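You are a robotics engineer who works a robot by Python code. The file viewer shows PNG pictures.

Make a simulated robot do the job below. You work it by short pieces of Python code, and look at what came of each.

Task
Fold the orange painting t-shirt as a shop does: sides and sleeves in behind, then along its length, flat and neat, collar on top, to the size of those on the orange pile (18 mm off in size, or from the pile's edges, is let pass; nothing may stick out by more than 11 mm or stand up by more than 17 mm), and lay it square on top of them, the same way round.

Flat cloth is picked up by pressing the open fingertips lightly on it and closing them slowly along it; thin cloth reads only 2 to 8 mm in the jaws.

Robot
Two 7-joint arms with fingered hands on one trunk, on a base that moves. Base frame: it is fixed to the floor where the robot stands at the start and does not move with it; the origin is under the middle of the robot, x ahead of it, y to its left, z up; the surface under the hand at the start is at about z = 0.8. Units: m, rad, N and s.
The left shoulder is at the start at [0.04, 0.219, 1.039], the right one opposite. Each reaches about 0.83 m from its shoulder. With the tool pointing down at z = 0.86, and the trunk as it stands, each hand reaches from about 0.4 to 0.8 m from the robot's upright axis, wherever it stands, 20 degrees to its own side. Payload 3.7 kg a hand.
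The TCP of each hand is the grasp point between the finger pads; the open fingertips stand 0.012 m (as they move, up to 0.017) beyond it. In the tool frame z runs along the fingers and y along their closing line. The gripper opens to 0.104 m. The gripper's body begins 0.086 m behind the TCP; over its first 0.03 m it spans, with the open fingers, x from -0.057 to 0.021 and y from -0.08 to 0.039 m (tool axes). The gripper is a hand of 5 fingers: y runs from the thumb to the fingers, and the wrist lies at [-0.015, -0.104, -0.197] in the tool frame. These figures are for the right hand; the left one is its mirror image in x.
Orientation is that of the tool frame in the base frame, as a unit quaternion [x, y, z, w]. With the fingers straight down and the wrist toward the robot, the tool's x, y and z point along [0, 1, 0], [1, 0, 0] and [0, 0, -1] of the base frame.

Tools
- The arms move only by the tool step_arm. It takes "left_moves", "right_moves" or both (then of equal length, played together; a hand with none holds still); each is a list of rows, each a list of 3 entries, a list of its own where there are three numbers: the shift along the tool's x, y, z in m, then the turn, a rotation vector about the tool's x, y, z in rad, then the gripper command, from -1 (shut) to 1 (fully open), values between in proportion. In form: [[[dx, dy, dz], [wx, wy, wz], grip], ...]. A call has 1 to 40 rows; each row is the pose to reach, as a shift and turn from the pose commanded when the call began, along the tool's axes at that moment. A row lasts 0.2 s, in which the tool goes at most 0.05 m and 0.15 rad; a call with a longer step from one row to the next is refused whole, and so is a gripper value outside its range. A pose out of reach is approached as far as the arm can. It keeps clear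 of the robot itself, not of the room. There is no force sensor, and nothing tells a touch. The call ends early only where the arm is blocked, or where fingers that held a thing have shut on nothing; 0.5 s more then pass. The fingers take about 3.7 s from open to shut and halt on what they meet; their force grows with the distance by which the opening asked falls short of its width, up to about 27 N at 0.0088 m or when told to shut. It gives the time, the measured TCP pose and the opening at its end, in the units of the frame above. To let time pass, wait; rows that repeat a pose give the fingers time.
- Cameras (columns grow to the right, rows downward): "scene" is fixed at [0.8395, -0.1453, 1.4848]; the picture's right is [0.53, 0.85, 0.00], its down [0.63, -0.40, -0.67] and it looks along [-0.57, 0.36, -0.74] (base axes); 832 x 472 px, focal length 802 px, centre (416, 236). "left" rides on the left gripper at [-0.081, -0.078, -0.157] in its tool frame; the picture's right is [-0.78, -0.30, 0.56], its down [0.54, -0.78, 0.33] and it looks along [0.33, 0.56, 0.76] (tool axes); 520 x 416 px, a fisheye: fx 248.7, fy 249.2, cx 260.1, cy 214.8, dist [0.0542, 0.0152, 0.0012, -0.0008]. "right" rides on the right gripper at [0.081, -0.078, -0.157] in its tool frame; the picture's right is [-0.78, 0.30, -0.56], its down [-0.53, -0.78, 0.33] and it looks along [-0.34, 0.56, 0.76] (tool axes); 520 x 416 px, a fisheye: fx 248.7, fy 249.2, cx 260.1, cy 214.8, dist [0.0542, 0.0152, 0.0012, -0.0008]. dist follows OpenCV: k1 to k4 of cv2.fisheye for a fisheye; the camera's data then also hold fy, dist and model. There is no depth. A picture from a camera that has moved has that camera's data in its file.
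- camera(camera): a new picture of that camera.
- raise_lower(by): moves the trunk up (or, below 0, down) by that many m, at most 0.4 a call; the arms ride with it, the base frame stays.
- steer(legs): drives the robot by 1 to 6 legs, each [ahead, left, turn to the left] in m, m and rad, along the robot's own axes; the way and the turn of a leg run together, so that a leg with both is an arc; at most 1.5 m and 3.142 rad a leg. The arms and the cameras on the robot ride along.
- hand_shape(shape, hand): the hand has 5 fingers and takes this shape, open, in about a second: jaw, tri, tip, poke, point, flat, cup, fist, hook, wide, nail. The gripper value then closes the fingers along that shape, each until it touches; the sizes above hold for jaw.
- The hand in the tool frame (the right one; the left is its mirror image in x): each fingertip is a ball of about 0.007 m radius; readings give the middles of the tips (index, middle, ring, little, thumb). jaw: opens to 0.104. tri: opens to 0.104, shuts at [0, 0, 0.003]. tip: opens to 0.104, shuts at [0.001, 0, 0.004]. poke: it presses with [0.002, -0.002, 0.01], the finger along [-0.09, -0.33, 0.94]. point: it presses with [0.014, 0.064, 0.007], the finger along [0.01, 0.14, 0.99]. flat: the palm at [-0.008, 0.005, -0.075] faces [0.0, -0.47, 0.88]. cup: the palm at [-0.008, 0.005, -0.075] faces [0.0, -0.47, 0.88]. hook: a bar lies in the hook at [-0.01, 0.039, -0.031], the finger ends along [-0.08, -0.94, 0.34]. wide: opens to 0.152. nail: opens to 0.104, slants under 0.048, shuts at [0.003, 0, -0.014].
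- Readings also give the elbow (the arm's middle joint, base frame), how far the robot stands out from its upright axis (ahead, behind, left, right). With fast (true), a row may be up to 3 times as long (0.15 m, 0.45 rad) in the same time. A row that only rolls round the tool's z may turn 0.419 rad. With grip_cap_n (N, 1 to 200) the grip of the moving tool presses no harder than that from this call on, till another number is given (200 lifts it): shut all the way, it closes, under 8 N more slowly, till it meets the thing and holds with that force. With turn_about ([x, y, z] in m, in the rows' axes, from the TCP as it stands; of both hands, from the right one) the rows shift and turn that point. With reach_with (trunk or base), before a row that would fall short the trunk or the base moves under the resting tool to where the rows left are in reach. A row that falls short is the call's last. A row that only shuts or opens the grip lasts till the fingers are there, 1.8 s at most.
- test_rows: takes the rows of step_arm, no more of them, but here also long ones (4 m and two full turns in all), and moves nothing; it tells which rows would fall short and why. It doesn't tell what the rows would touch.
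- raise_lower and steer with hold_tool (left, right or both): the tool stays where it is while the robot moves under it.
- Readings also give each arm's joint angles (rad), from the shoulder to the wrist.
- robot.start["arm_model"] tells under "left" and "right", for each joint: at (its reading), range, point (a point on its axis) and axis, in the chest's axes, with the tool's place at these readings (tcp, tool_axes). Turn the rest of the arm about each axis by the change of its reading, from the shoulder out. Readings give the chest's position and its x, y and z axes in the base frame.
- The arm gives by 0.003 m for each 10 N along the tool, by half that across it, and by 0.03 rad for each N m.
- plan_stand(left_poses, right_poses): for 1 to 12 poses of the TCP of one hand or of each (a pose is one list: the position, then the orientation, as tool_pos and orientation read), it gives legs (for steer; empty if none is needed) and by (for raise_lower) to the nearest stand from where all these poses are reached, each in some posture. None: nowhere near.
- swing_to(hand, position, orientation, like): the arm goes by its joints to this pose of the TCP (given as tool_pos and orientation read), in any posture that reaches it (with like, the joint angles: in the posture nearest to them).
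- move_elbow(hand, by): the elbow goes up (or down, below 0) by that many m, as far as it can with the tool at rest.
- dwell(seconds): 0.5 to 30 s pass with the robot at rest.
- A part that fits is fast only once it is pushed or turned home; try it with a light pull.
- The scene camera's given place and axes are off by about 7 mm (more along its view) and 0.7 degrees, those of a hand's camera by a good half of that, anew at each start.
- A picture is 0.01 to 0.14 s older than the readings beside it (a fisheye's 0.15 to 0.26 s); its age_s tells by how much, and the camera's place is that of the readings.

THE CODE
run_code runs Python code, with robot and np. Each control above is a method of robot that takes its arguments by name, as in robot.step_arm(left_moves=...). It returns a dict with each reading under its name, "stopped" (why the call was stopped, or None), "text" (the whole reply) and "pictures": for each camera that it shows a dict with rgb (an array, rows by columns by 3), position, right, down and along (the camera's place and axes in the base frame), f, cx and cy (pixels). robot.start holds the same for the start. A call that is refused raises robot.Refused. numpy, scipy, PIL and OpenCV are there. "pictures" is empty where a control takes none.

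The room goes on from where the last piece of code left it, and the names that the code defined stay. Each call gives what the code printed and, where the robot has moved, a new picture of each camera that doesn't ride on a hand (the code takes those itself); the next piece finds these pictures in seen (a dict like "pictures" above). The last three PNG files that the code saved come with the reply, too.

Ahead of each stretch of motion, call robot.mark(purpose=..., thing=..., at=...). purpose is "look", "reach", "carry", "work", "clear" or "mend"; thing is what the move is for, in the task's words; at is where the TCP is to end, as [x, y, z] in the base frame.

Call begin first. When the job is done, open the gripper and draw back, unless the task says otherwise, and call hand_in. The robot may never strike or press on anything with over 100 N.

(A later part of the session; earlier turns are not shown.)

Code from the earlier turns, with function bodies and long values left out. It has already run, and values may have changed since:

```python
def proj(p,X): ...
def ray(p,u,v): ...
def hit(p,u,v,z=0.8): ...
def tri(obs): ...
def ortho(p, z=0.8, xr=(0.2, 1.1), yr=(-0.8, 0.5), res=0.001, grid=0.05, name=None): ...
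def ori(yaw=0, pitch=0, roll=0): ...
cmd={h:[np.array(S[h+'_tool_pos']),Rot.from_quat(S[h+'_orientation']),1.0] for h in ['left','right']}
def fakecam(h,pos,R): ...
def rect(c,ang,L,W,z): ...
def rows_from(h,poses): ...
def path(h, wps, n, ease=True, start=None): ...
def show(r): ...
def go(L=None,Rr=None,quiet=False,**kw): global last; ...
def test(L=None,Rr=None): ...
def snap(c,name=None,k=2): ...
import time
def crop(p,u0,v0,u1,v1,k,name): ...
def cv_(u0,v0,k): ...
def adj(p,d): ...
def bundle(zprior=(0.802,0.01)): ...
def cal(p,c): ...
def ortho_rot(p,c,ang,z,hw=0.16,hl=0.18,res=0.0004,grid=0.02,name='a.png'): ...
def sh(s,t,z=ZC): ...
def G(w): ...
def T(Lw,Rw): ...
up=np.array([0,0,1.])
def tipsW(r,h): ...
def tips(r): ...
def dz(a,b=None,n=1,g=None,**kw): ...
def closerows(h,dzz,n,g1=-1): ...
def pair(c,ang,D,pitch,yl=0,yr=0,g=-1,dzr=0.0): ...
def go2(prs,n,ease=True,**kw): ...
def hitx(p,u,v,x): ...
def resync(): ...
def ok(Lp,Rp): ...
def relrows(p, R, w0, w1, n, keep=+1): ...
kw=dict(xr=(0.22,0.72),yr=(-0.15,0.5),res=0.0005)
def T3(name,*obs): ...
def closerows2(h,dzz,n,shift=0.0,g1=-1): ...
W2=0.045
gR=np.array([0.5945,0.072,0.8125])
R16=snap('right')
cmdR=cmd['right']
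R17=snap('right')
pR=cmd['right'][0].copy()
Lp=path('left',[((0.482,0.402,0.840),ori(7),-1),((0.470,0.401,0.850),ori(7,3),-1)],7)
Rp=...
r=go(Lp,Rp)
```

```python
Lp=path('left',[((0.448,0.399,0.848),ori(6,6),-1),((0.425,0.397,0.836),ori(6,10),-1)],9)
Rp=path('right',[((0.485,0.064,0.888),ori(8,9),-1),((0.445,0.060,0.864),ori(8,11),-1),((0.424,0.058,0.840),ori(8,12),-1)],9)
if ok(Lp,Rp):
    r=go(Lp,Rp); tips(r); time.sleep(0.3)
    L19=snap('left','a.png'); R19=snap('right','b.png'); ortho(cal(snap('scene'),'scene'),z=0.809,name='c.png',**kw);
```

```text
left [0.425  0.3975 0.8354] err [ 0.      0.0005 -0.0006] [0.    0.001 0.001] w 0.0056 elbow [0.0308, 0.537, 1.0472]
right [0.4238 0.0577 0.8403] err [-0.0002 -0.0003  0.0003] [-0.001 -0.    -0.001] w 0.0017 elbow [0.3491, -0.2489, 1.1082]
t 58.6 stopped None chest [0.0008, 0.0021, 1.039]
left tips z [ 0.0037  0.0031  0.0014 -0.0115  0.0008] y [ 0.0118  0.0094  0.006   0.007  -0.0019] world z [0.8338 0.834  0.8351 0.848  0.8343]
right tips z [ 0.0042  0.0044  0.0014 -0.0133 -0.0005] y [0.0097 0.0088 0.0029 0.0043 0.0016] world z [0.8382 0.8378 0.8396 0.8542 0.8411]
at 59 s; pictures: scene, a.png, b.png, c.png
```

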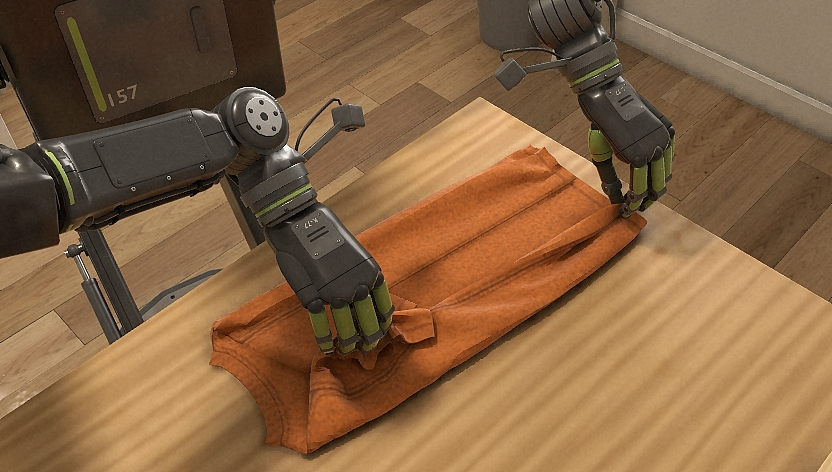

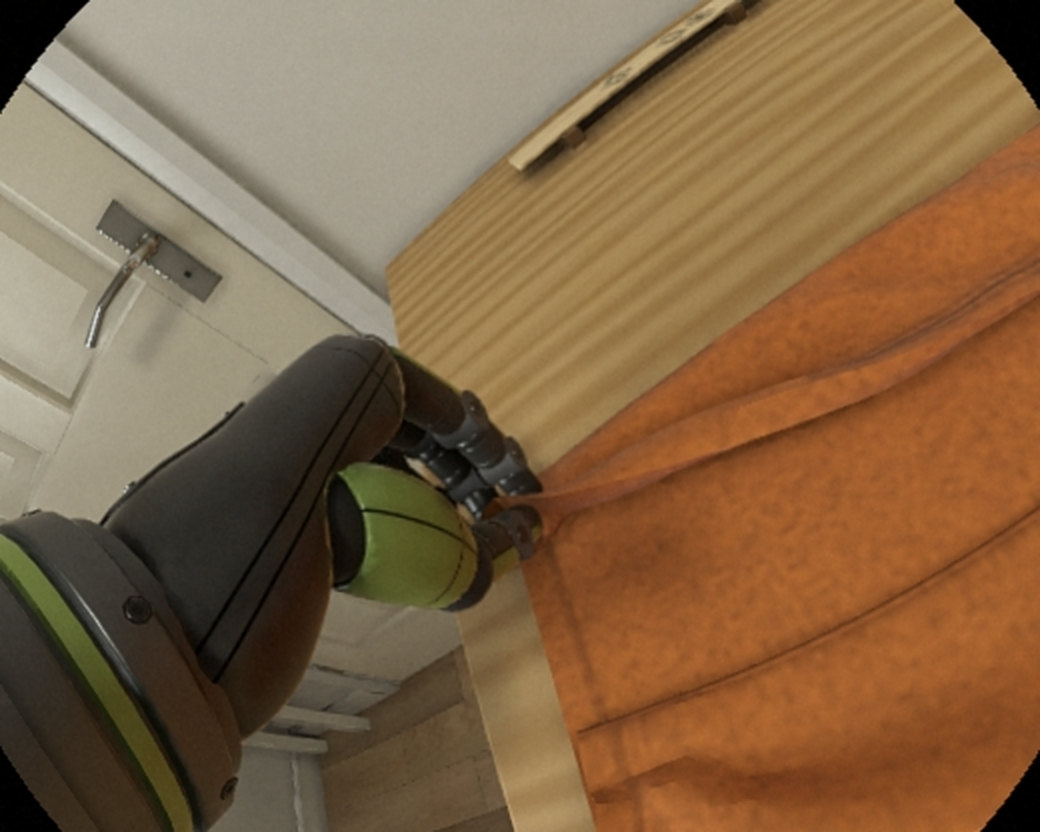

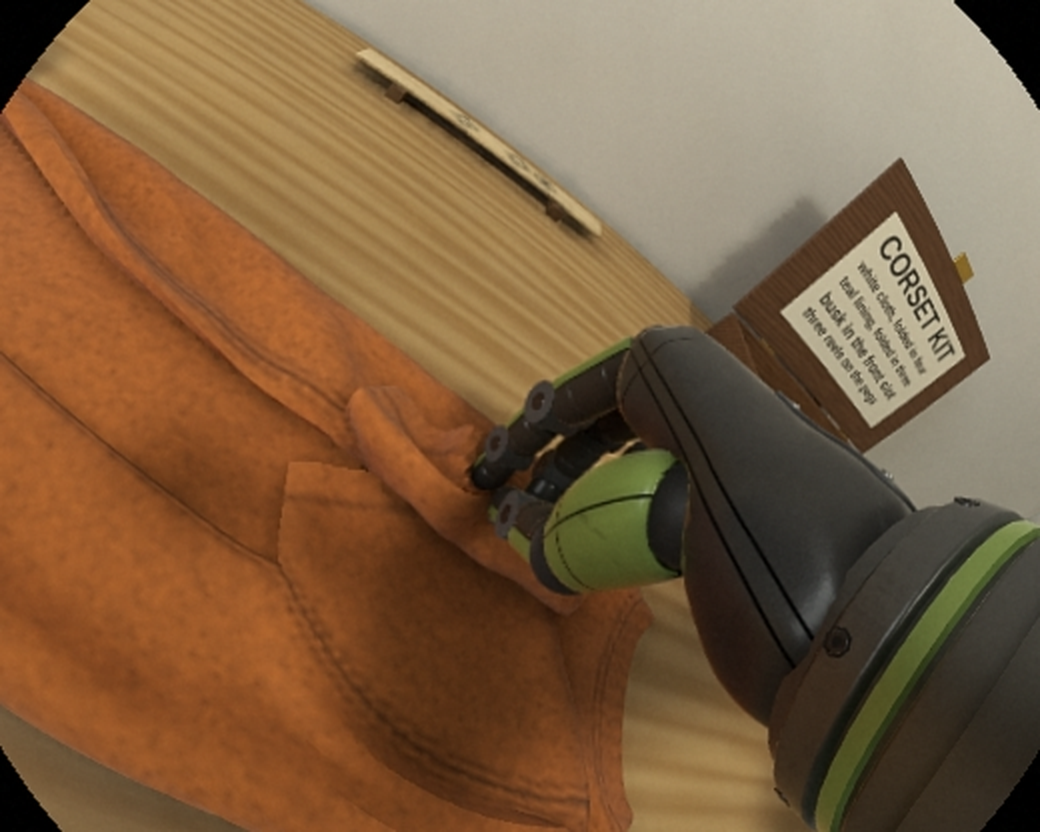

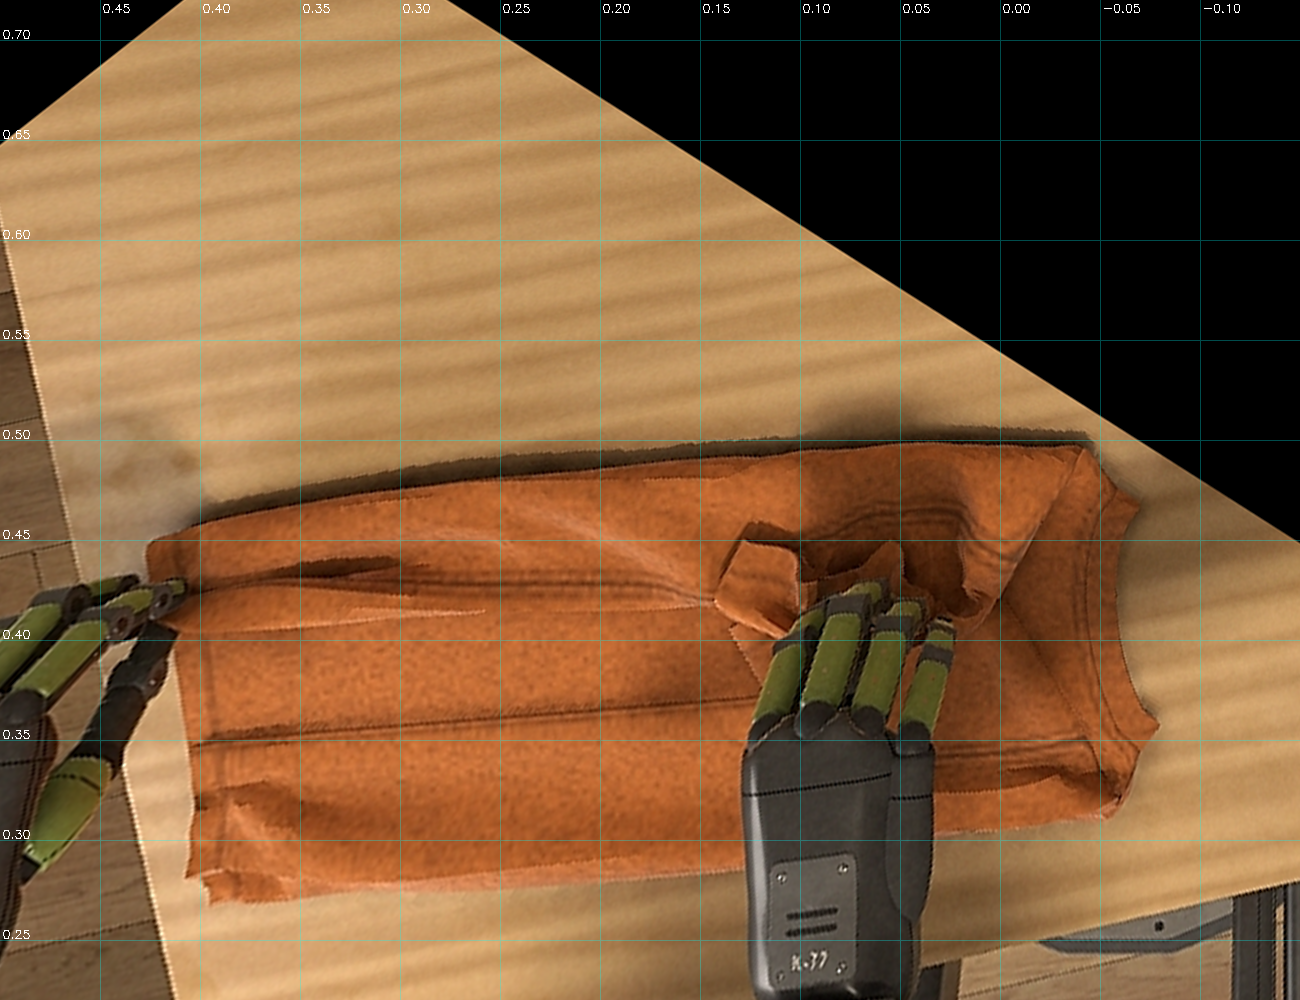

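```python
pl=(np.array([0.425,0.398,0.8195]),ori(6,-4),-1); pr=(np.array([0.432,0.056,0.825]),ori(8,-6),-1)
Lp=path('left',[pl],5)+relrows(pl[0],pl[1],0.006,0.044,8)
Rp=path('right',[pr],5)+relrows(pr[0],pr[1],0.004,0.048,8)
if ok(Lp,Rp):
    r=go(Lp,Rp); tips(r); time.sleep(0.4)
    L20=snap('left','a.png'); R20=snap('right','b.png'); Ps20=snap('scene'); crop(Ps20,190,130,690,472,3,'c.png')
```

```text
left [0.407  0.3962 0.8208] err [ 0.0008  0.0002 -0.    ] [-0.006  0.005  0.001] w 0.0469 elbow [0.0551, 0.537, 1.04]
right [0.4108 0.0528 0.8267] err [ 0.0005 -0.0002 -0.0006] [-0.003  0.002  0.002] w 0.0472 elbow [0.3491, -0.2611, 1.1008]
t 61.7 stopped None chest [0.0008, 0.002, 1.039]
left tips z [ 0.0037  0.0047  0.0005 -0.012   0.0033] y [ 0.0311  0.0328  0.0283  0.0319 -0.0288] world z [0.8151 0.8141 0.8186 0.831  0.8193]
right tips z [ 0.0043  0.0032  0.0003 -0.0119  0.0028] y [ 0.031   0.0315  0.0312  0.0332 -0.0322] world z [0.8193 0.8203 0.8232 0.8351 0.8272]
at 62 s; pictures: scene, a.png, b.png, c.png
```

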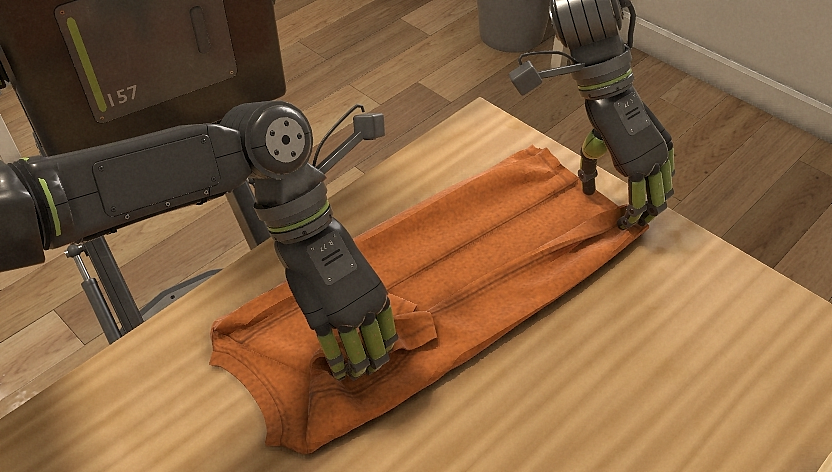

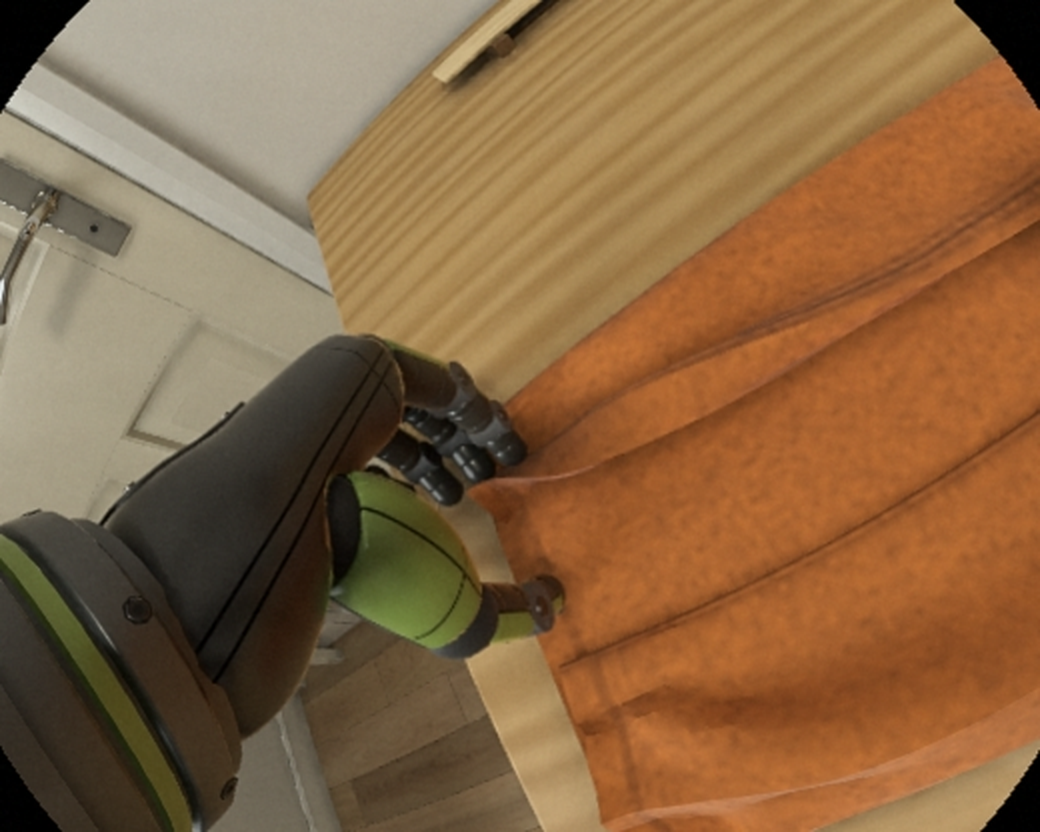

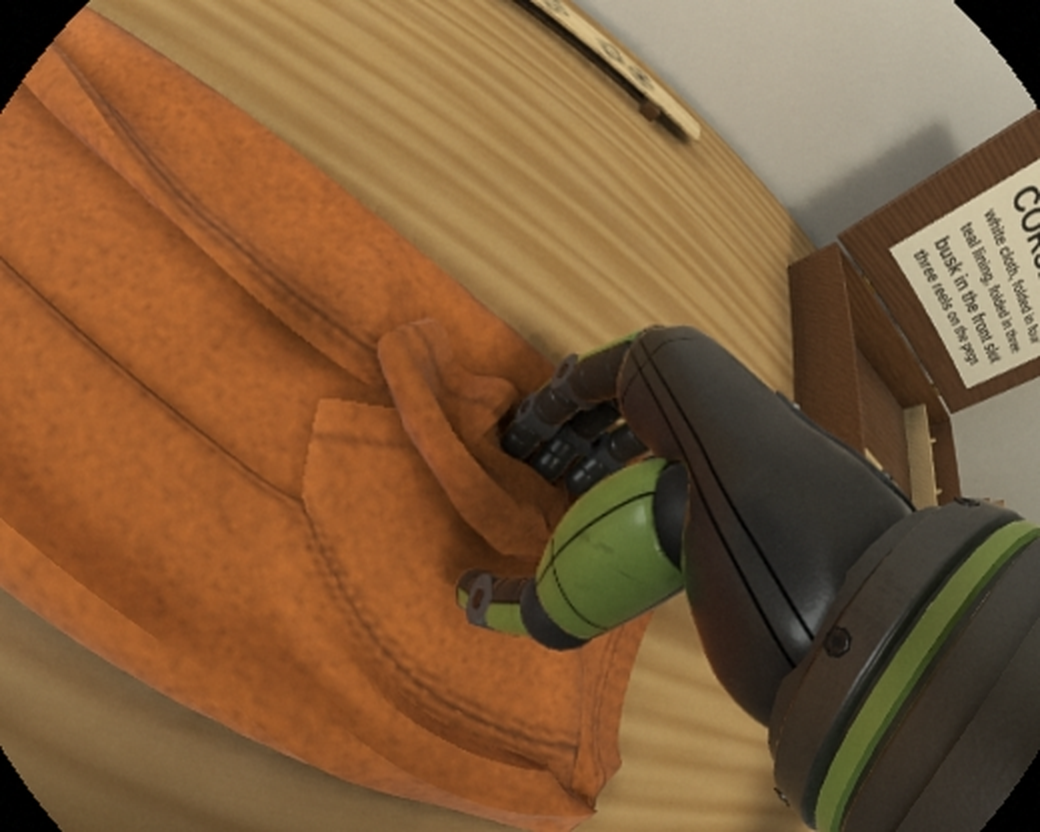

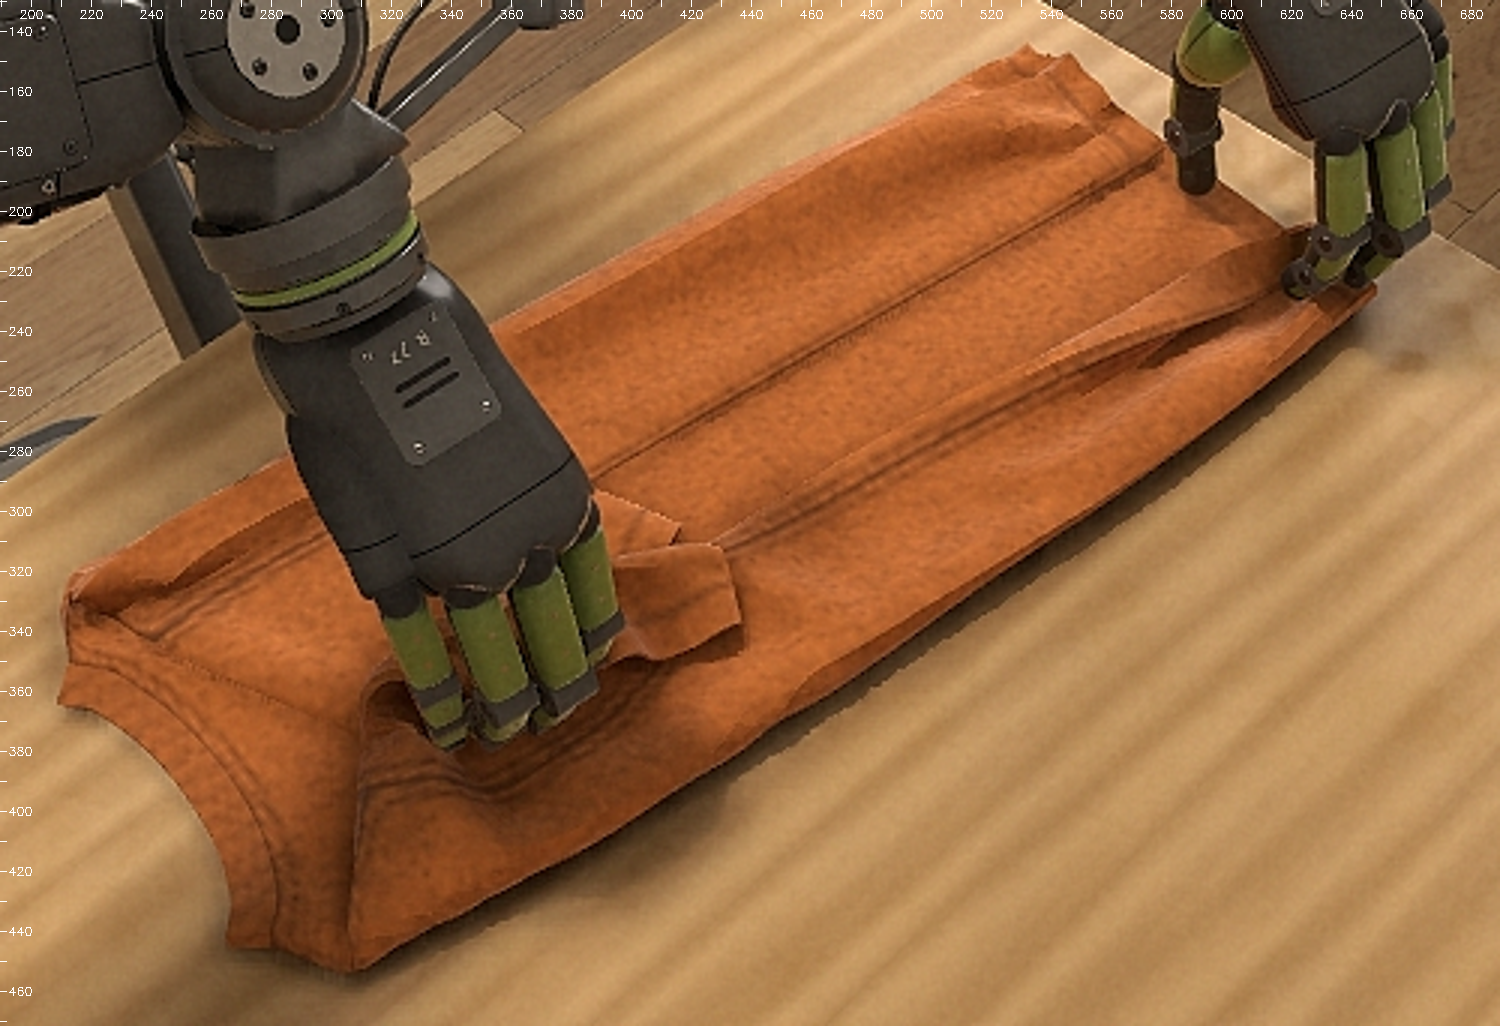

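```python
p0=cmd['right'][0].copy()
Rp=path('right',[(p0+[-0.02,-0.001,0.002],ori(8,-11),G(0.048)),(p0+[-0.05,-0.003,0.004],ori(8,-14),G(0.048))],7)
if ok(None,Rp):
    robot.mark(purpose='work',thing='the far sleeve of the t-shirt',at=[float(a) for a in Rp[-1][0]])
    r=go(None,Rp); tips(r); time.sleep(0.4)
    R21=snap('right','b.png'); Ps21=snap('scene'); crop(Ps21,190,130,690,472,3,'c.png')
```

```text
left [0.4069 0.3964 0.8206] err [ 0.0007  0.0004 -0.0002] [-0.003  0.005  0.001] w 0.0446 elbow [0.0551, 0.537, 1.04]
right [0.3604 0.05   0.8316] err [0.0001 0.     0.0003] [ 0.    -0.002  0.003] w 0.0472 elbow [0.349, -0.2589, 1.104]
t 63.7 stopped None chest [0.0008, 0.0021, 1.039]
left tips z [ 0.0035  0.0031  0.0005 -0.012   0.0033] y [ 0.0289  0.0286  0.0283  0.0319 -0.0288] world z [0.8152 0.8157 0.8184 0.8307 0.8192]
right tips z [ 0.0043  0.0032  0.0003 -0.0119  0.0028] y [ 0.031   0.0315  0.0312  0.0332 -0.0322] world z [0.8199 0.8209 0.8238 0.8352 0.8367]
at 64 s; pictures: scene, b.png, c.png
```

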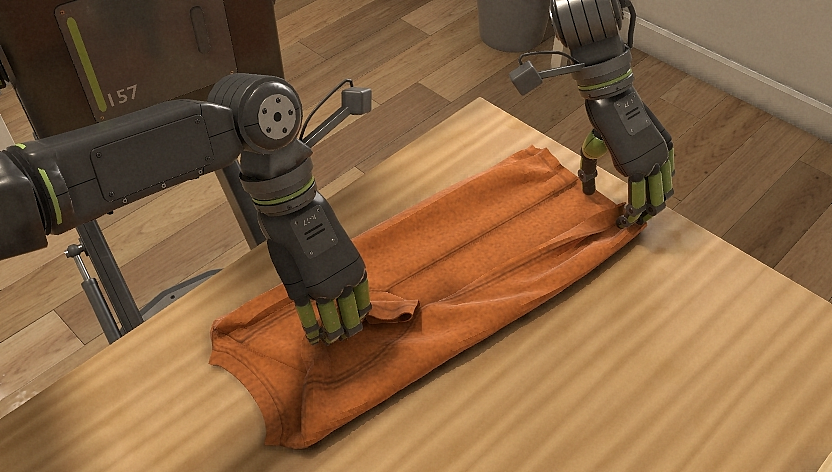

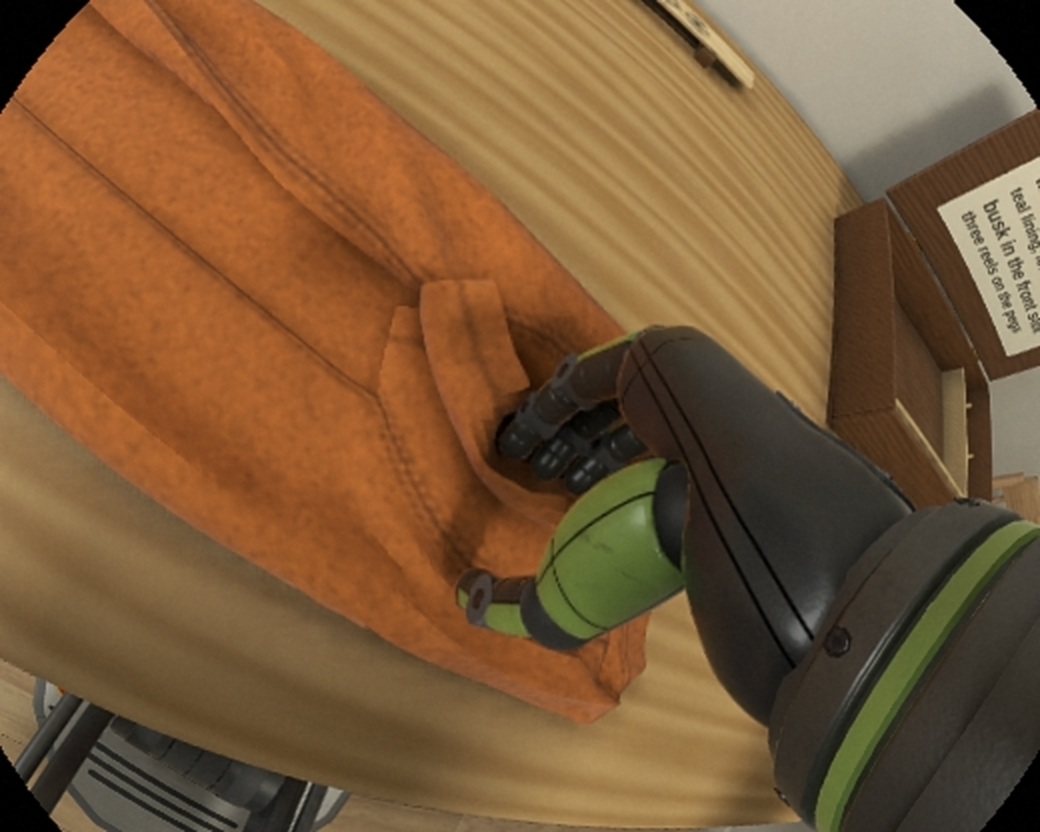

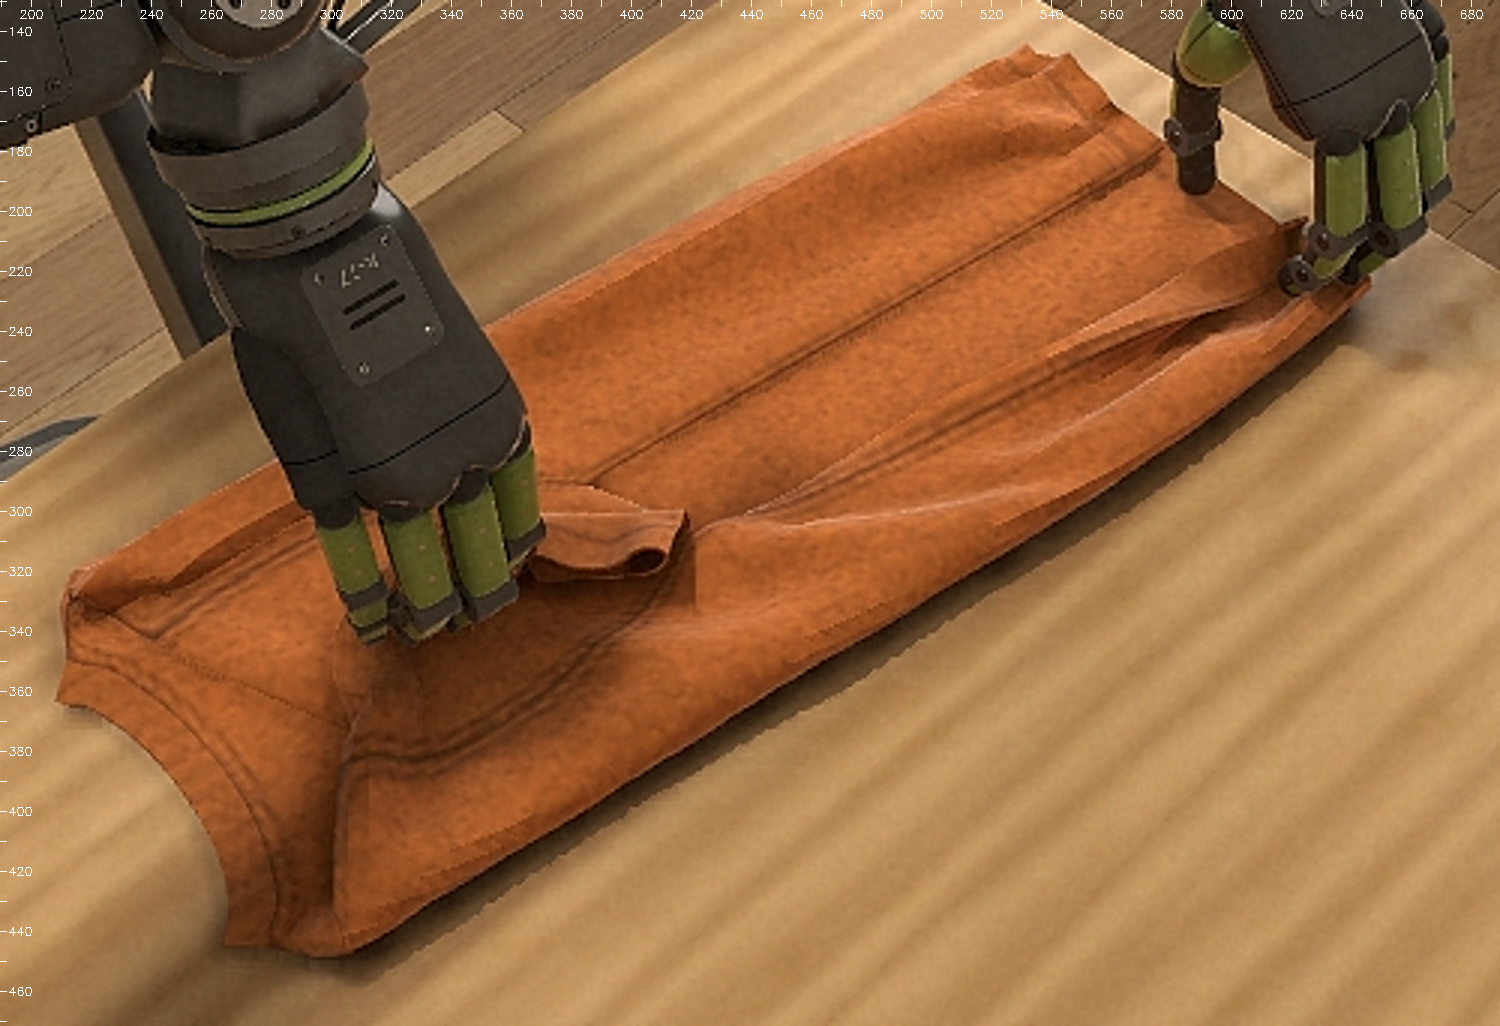

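```python
p0=cmd['right'][0].copy()
Rp=path('right',[(p0+[-0.012,-0.001,0.008],ori(8,-14),G(0.048)),(p0+[-0.03,-0.003,0.03],ori(8,-12),G(0.048)),(p0+[-0.032,-0.03,0.075],ori(8,-6),G(0.048))],8)
if ok(None,Rp):
    r=go(None,Rp); time.sleep(0.5)
    R22=snap('right','b.png'); Ps22=snap('scene'); crop(Ps22,190,130,690,472,3,'c.png')
```

```text
left [0.4067 0.3964 0.8209] err [0.0005 0.0004 0.0001] [-0.006  0.005  0.001] w 0.0439 elbow [0.0551, 0.537, 1.04]
right [0.328  0.0195 0.9063] err [-0.0003 -0.0005  0.    ] [-0.003  0.004  0.003] w 0.0472 elbow [0.3279, -0.288, 1.1541]
t 65.8 stopped None chest [0.0005, 0.0018, 1.039]
at 66 s; pictures: scene, b.png, c.png
```

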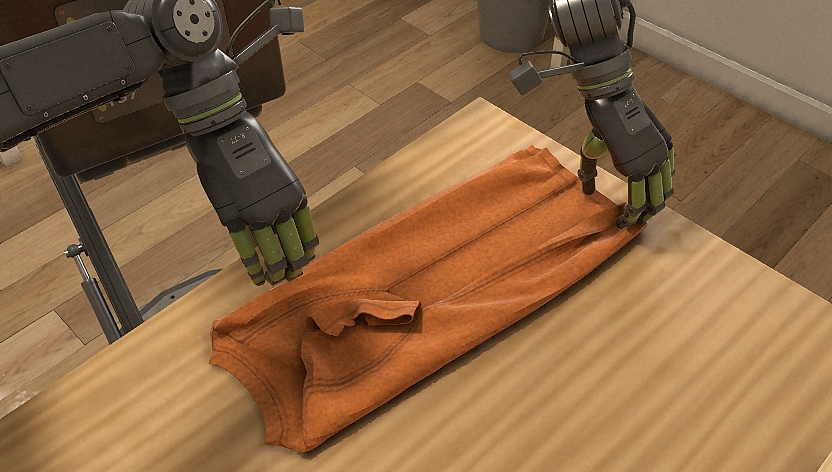

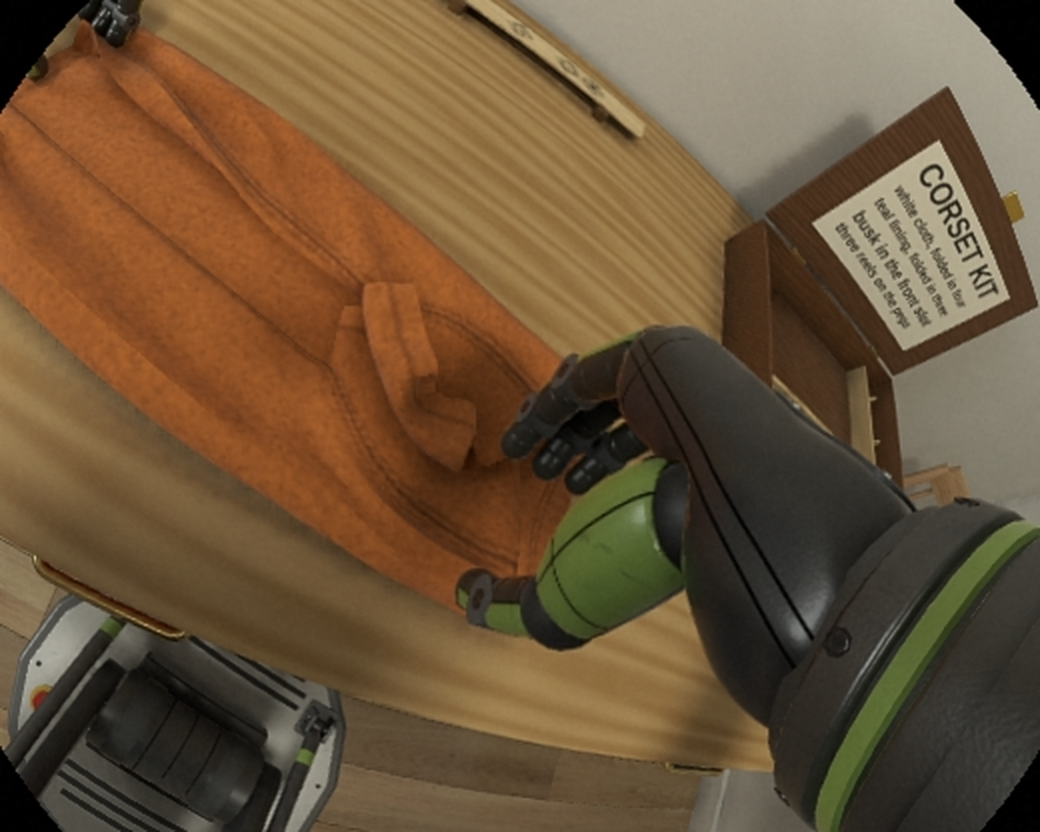

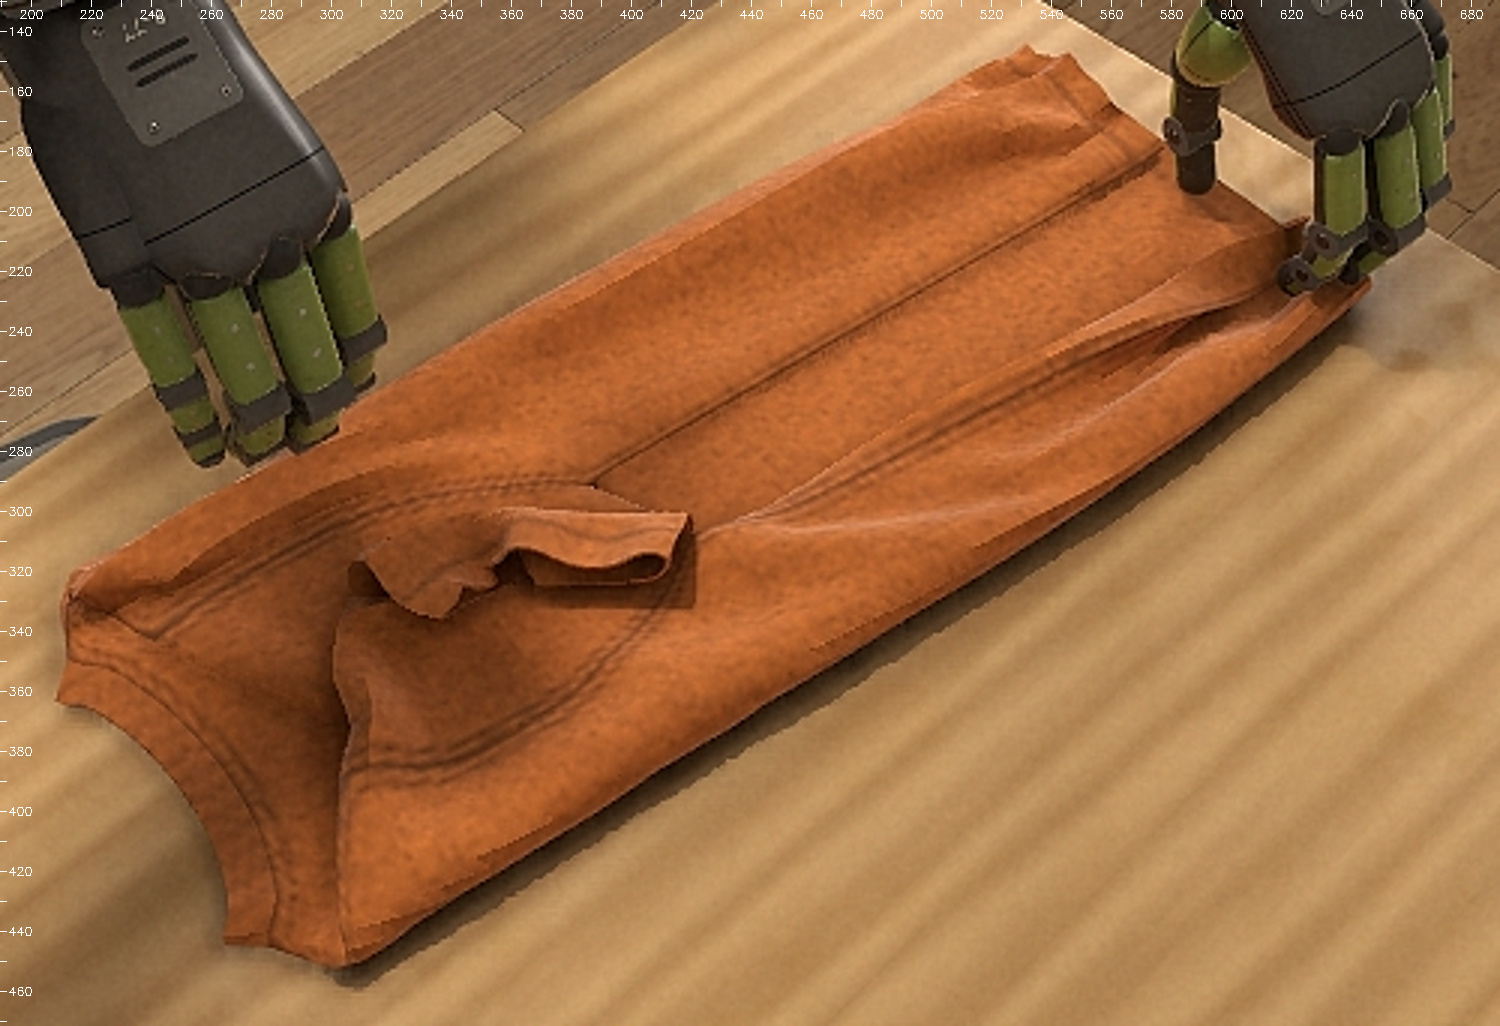

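```python
S22=cal(Ps22,'scene'); R22c=cal(R22,'right')
T3('lo corner',(S22,411,321),(R22c,206.5,141.5))
T3('tip',(S22,338,335),(R22c,237,203))
T3('notch',(S22,359,312),(R22c,208,189))
T3('bend lo',(S22,420,301),(R22c,181.5,142))
T3('bend hi',(S22,310,317),(R22c,229,235))
ortho(S22,z=0.812,name='a.png',xr=(0.25,0.55),yr=(-0.1,0.46),res=0.0004,grid=0.02);
ortho(R22c,z=0.812,name='b.png',xr=(0.25,0.55),yr=(-0.1,0.46),res=0.0004,grid=0.02);
crop(R22,150,110,290,270,6,'c.png')
```

```text
lo corner [0.4341 0.1117 0.8292] [0.0005 0.0005]
tip [0.4042 0.04   0.8225] [0.0026 0.0026]
notch [0.3916 0.0743 0.8229] [0.0002 0.0002]
bend lo [0.4141 0.1338 0.8239] [0.001 0.001]
bend hi [0.3673 0.0265 0.8209] [0.0033 0.0033]
at 66 s; pictures: a.png, b.png, c.png
```

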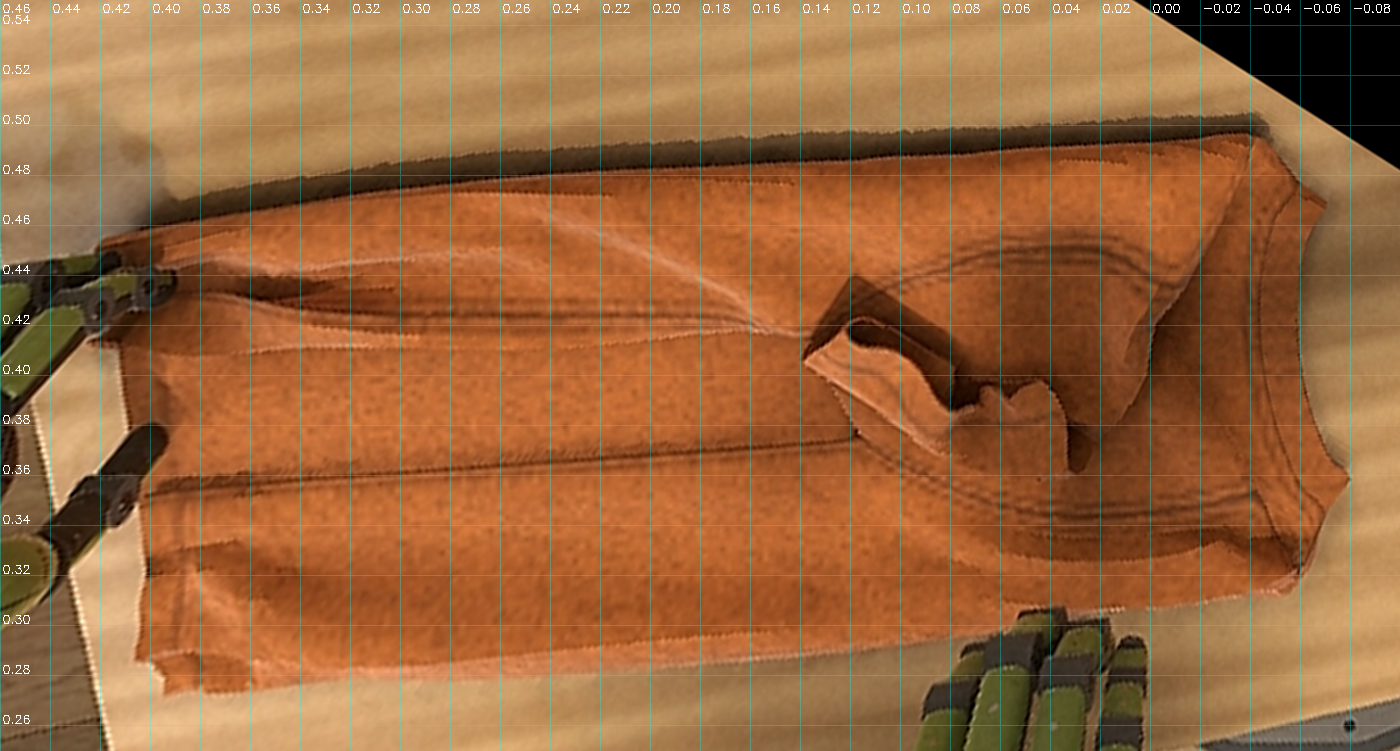

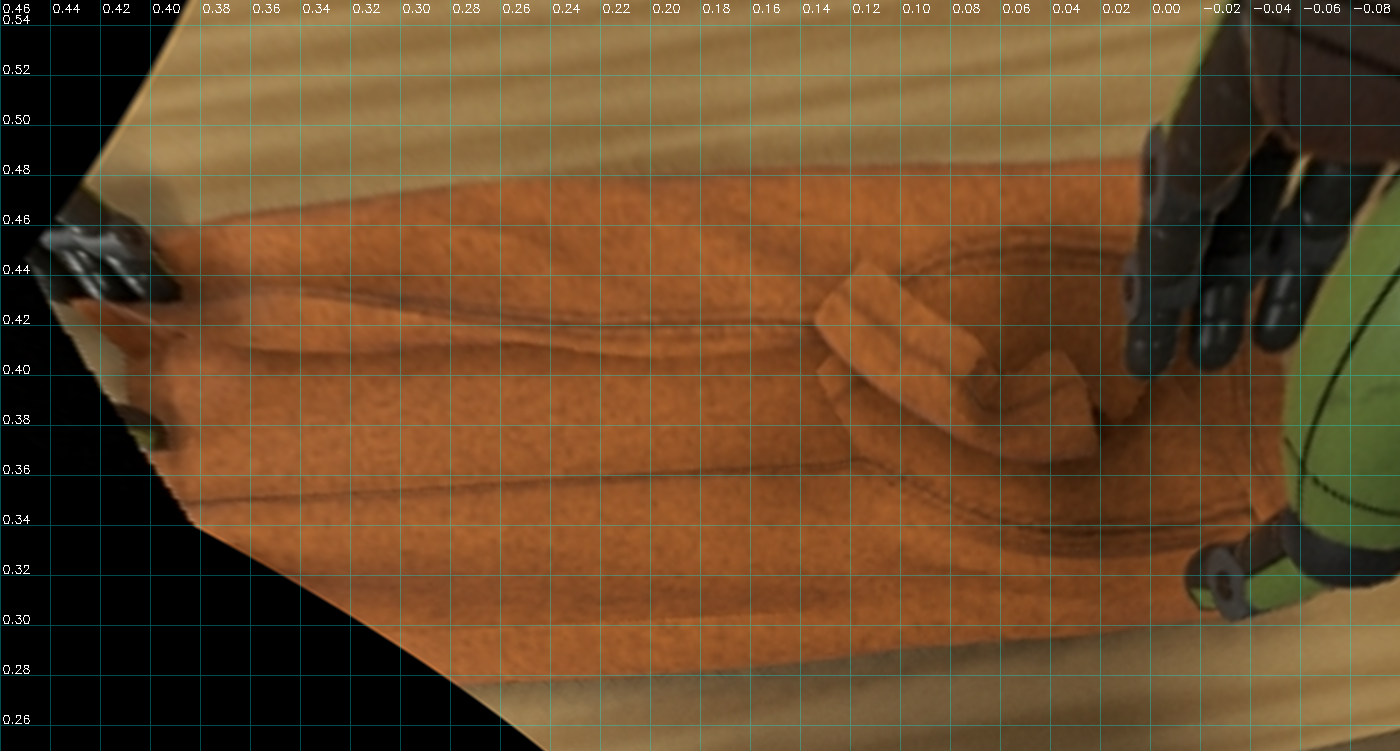

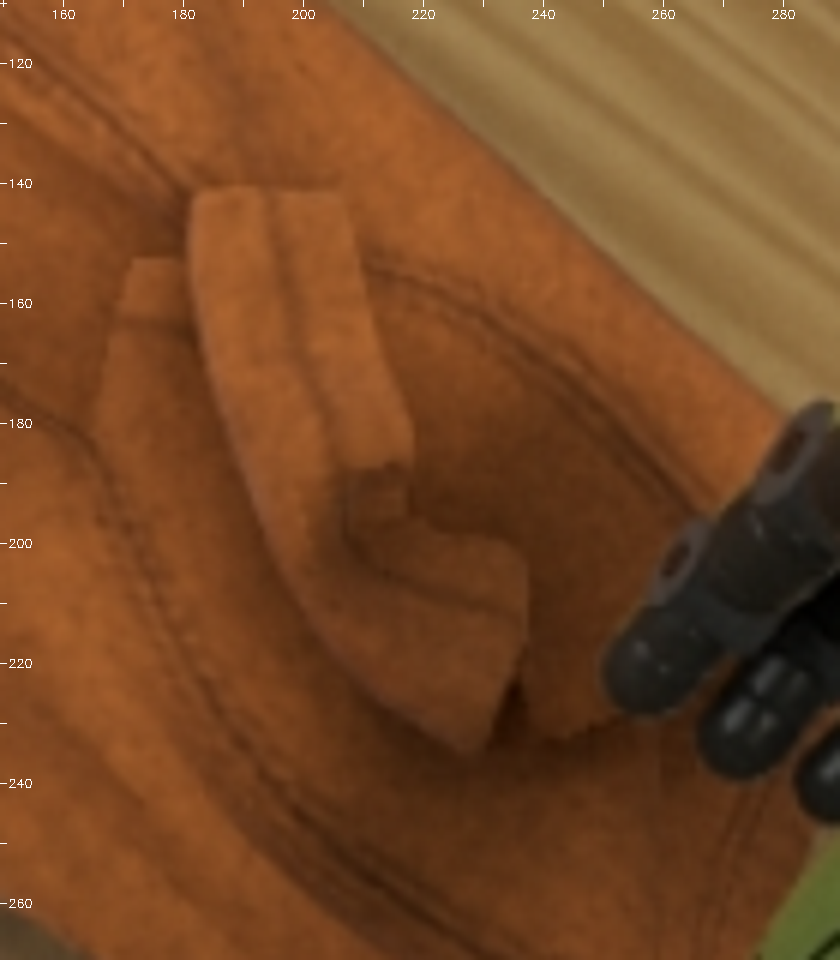

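```python
pr=(np.array([0.444,0.062,0.818]),ori(-8,-2.5),G(0.003))
Rp=path('right',[((0.41,0.05,0.885),ori(-3,-3),G(0.012)),((0.443,0.062,0.845),ori(-8,-2.5),G(0.003)),pr],11)
Rp2=relrows(pr[0],pr[1],0.003,0.092,17)
if ok(None,Rp+Rp2):
    robot.mark(purpose='mend',thing='the curled sleeve of the t-shirt',at=[float(a) for a in Rp2[-1][0]])
    r=go(None,Rp); tips(r)
    R23=snap('right','a.png')
    r=go(None,Rp2); tips(r); time.sleep(0.4)
    R24=snap('right','b.png'); Ps24=snap('scene'); crop(Ps24,190,130,690,472,3,'c.png')
```

```text
left [0.4068 0.3962 0.821 ] err [0.0006 0.0002 0.0002] [-0.006  0.005  0.001] w 0.0442 elbow [0.0551, 0.537, 1.04]
right [0.4442 0.0618 0.8185] err [ 0.0002 -0.0002  0.0005] [-0.    -0.004  0.001] w 0.0043 elbow [0.3532, -0.2249, 1.0971]
t 68.5 stopped None chest [0.0008, 0.0022, 1.039]
left tips z [ 0.0035  0.0039  0.0005 -0.012   0.0033] y [ 0.0289  0.0288  0.0283  0.0319 -0.0288] world z [0.8156 0.8153 0.8188 0.8312 0.8195]
right tips z [ 0.003   0.0034  0.0003 -0.0122  0.0012] y [ 0.0071  0.0079  0.0073  0.0082 -0.0043] world z [0.8152 0.8148 0.818  0.8305 0.8175]
left [0.4068 0.3961 0.8211] err [0.0006 0.0001 0.0003] [-0.006  0.005  0.001] w 0.0436 elbow [0.0551, 0.537, 1.04]
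right [0.3999 0.0683 0.8199] err [-0.0001  0.0001 -0.    ] [-0.    -0.004  0.001] w 0.0904 elbow [0.3521, -0.2131, 1.1012]
t 72.7 stopped None chest [0.0008, 0.0023, 1.039]
left tips z [ 0.0035  0.0039  0.0005 -0.012   0.0033] y [ 0.0289  0.0288  0.0283  0.0319 -0.0288] world z [0.8157 0.8154 0.8189 0.8313 0.8196]
right tips z [ 0.0042  0.0043 -0.0002 -0.0167  0.0026] y [ 0.0534  0.0519  0.0529  0.0525 -0.0545] world z [0.8133 0.8134 0.8179 0.8345 0.8197]
at 73 s; pictures: scene, a.png, b.png, c.png
```

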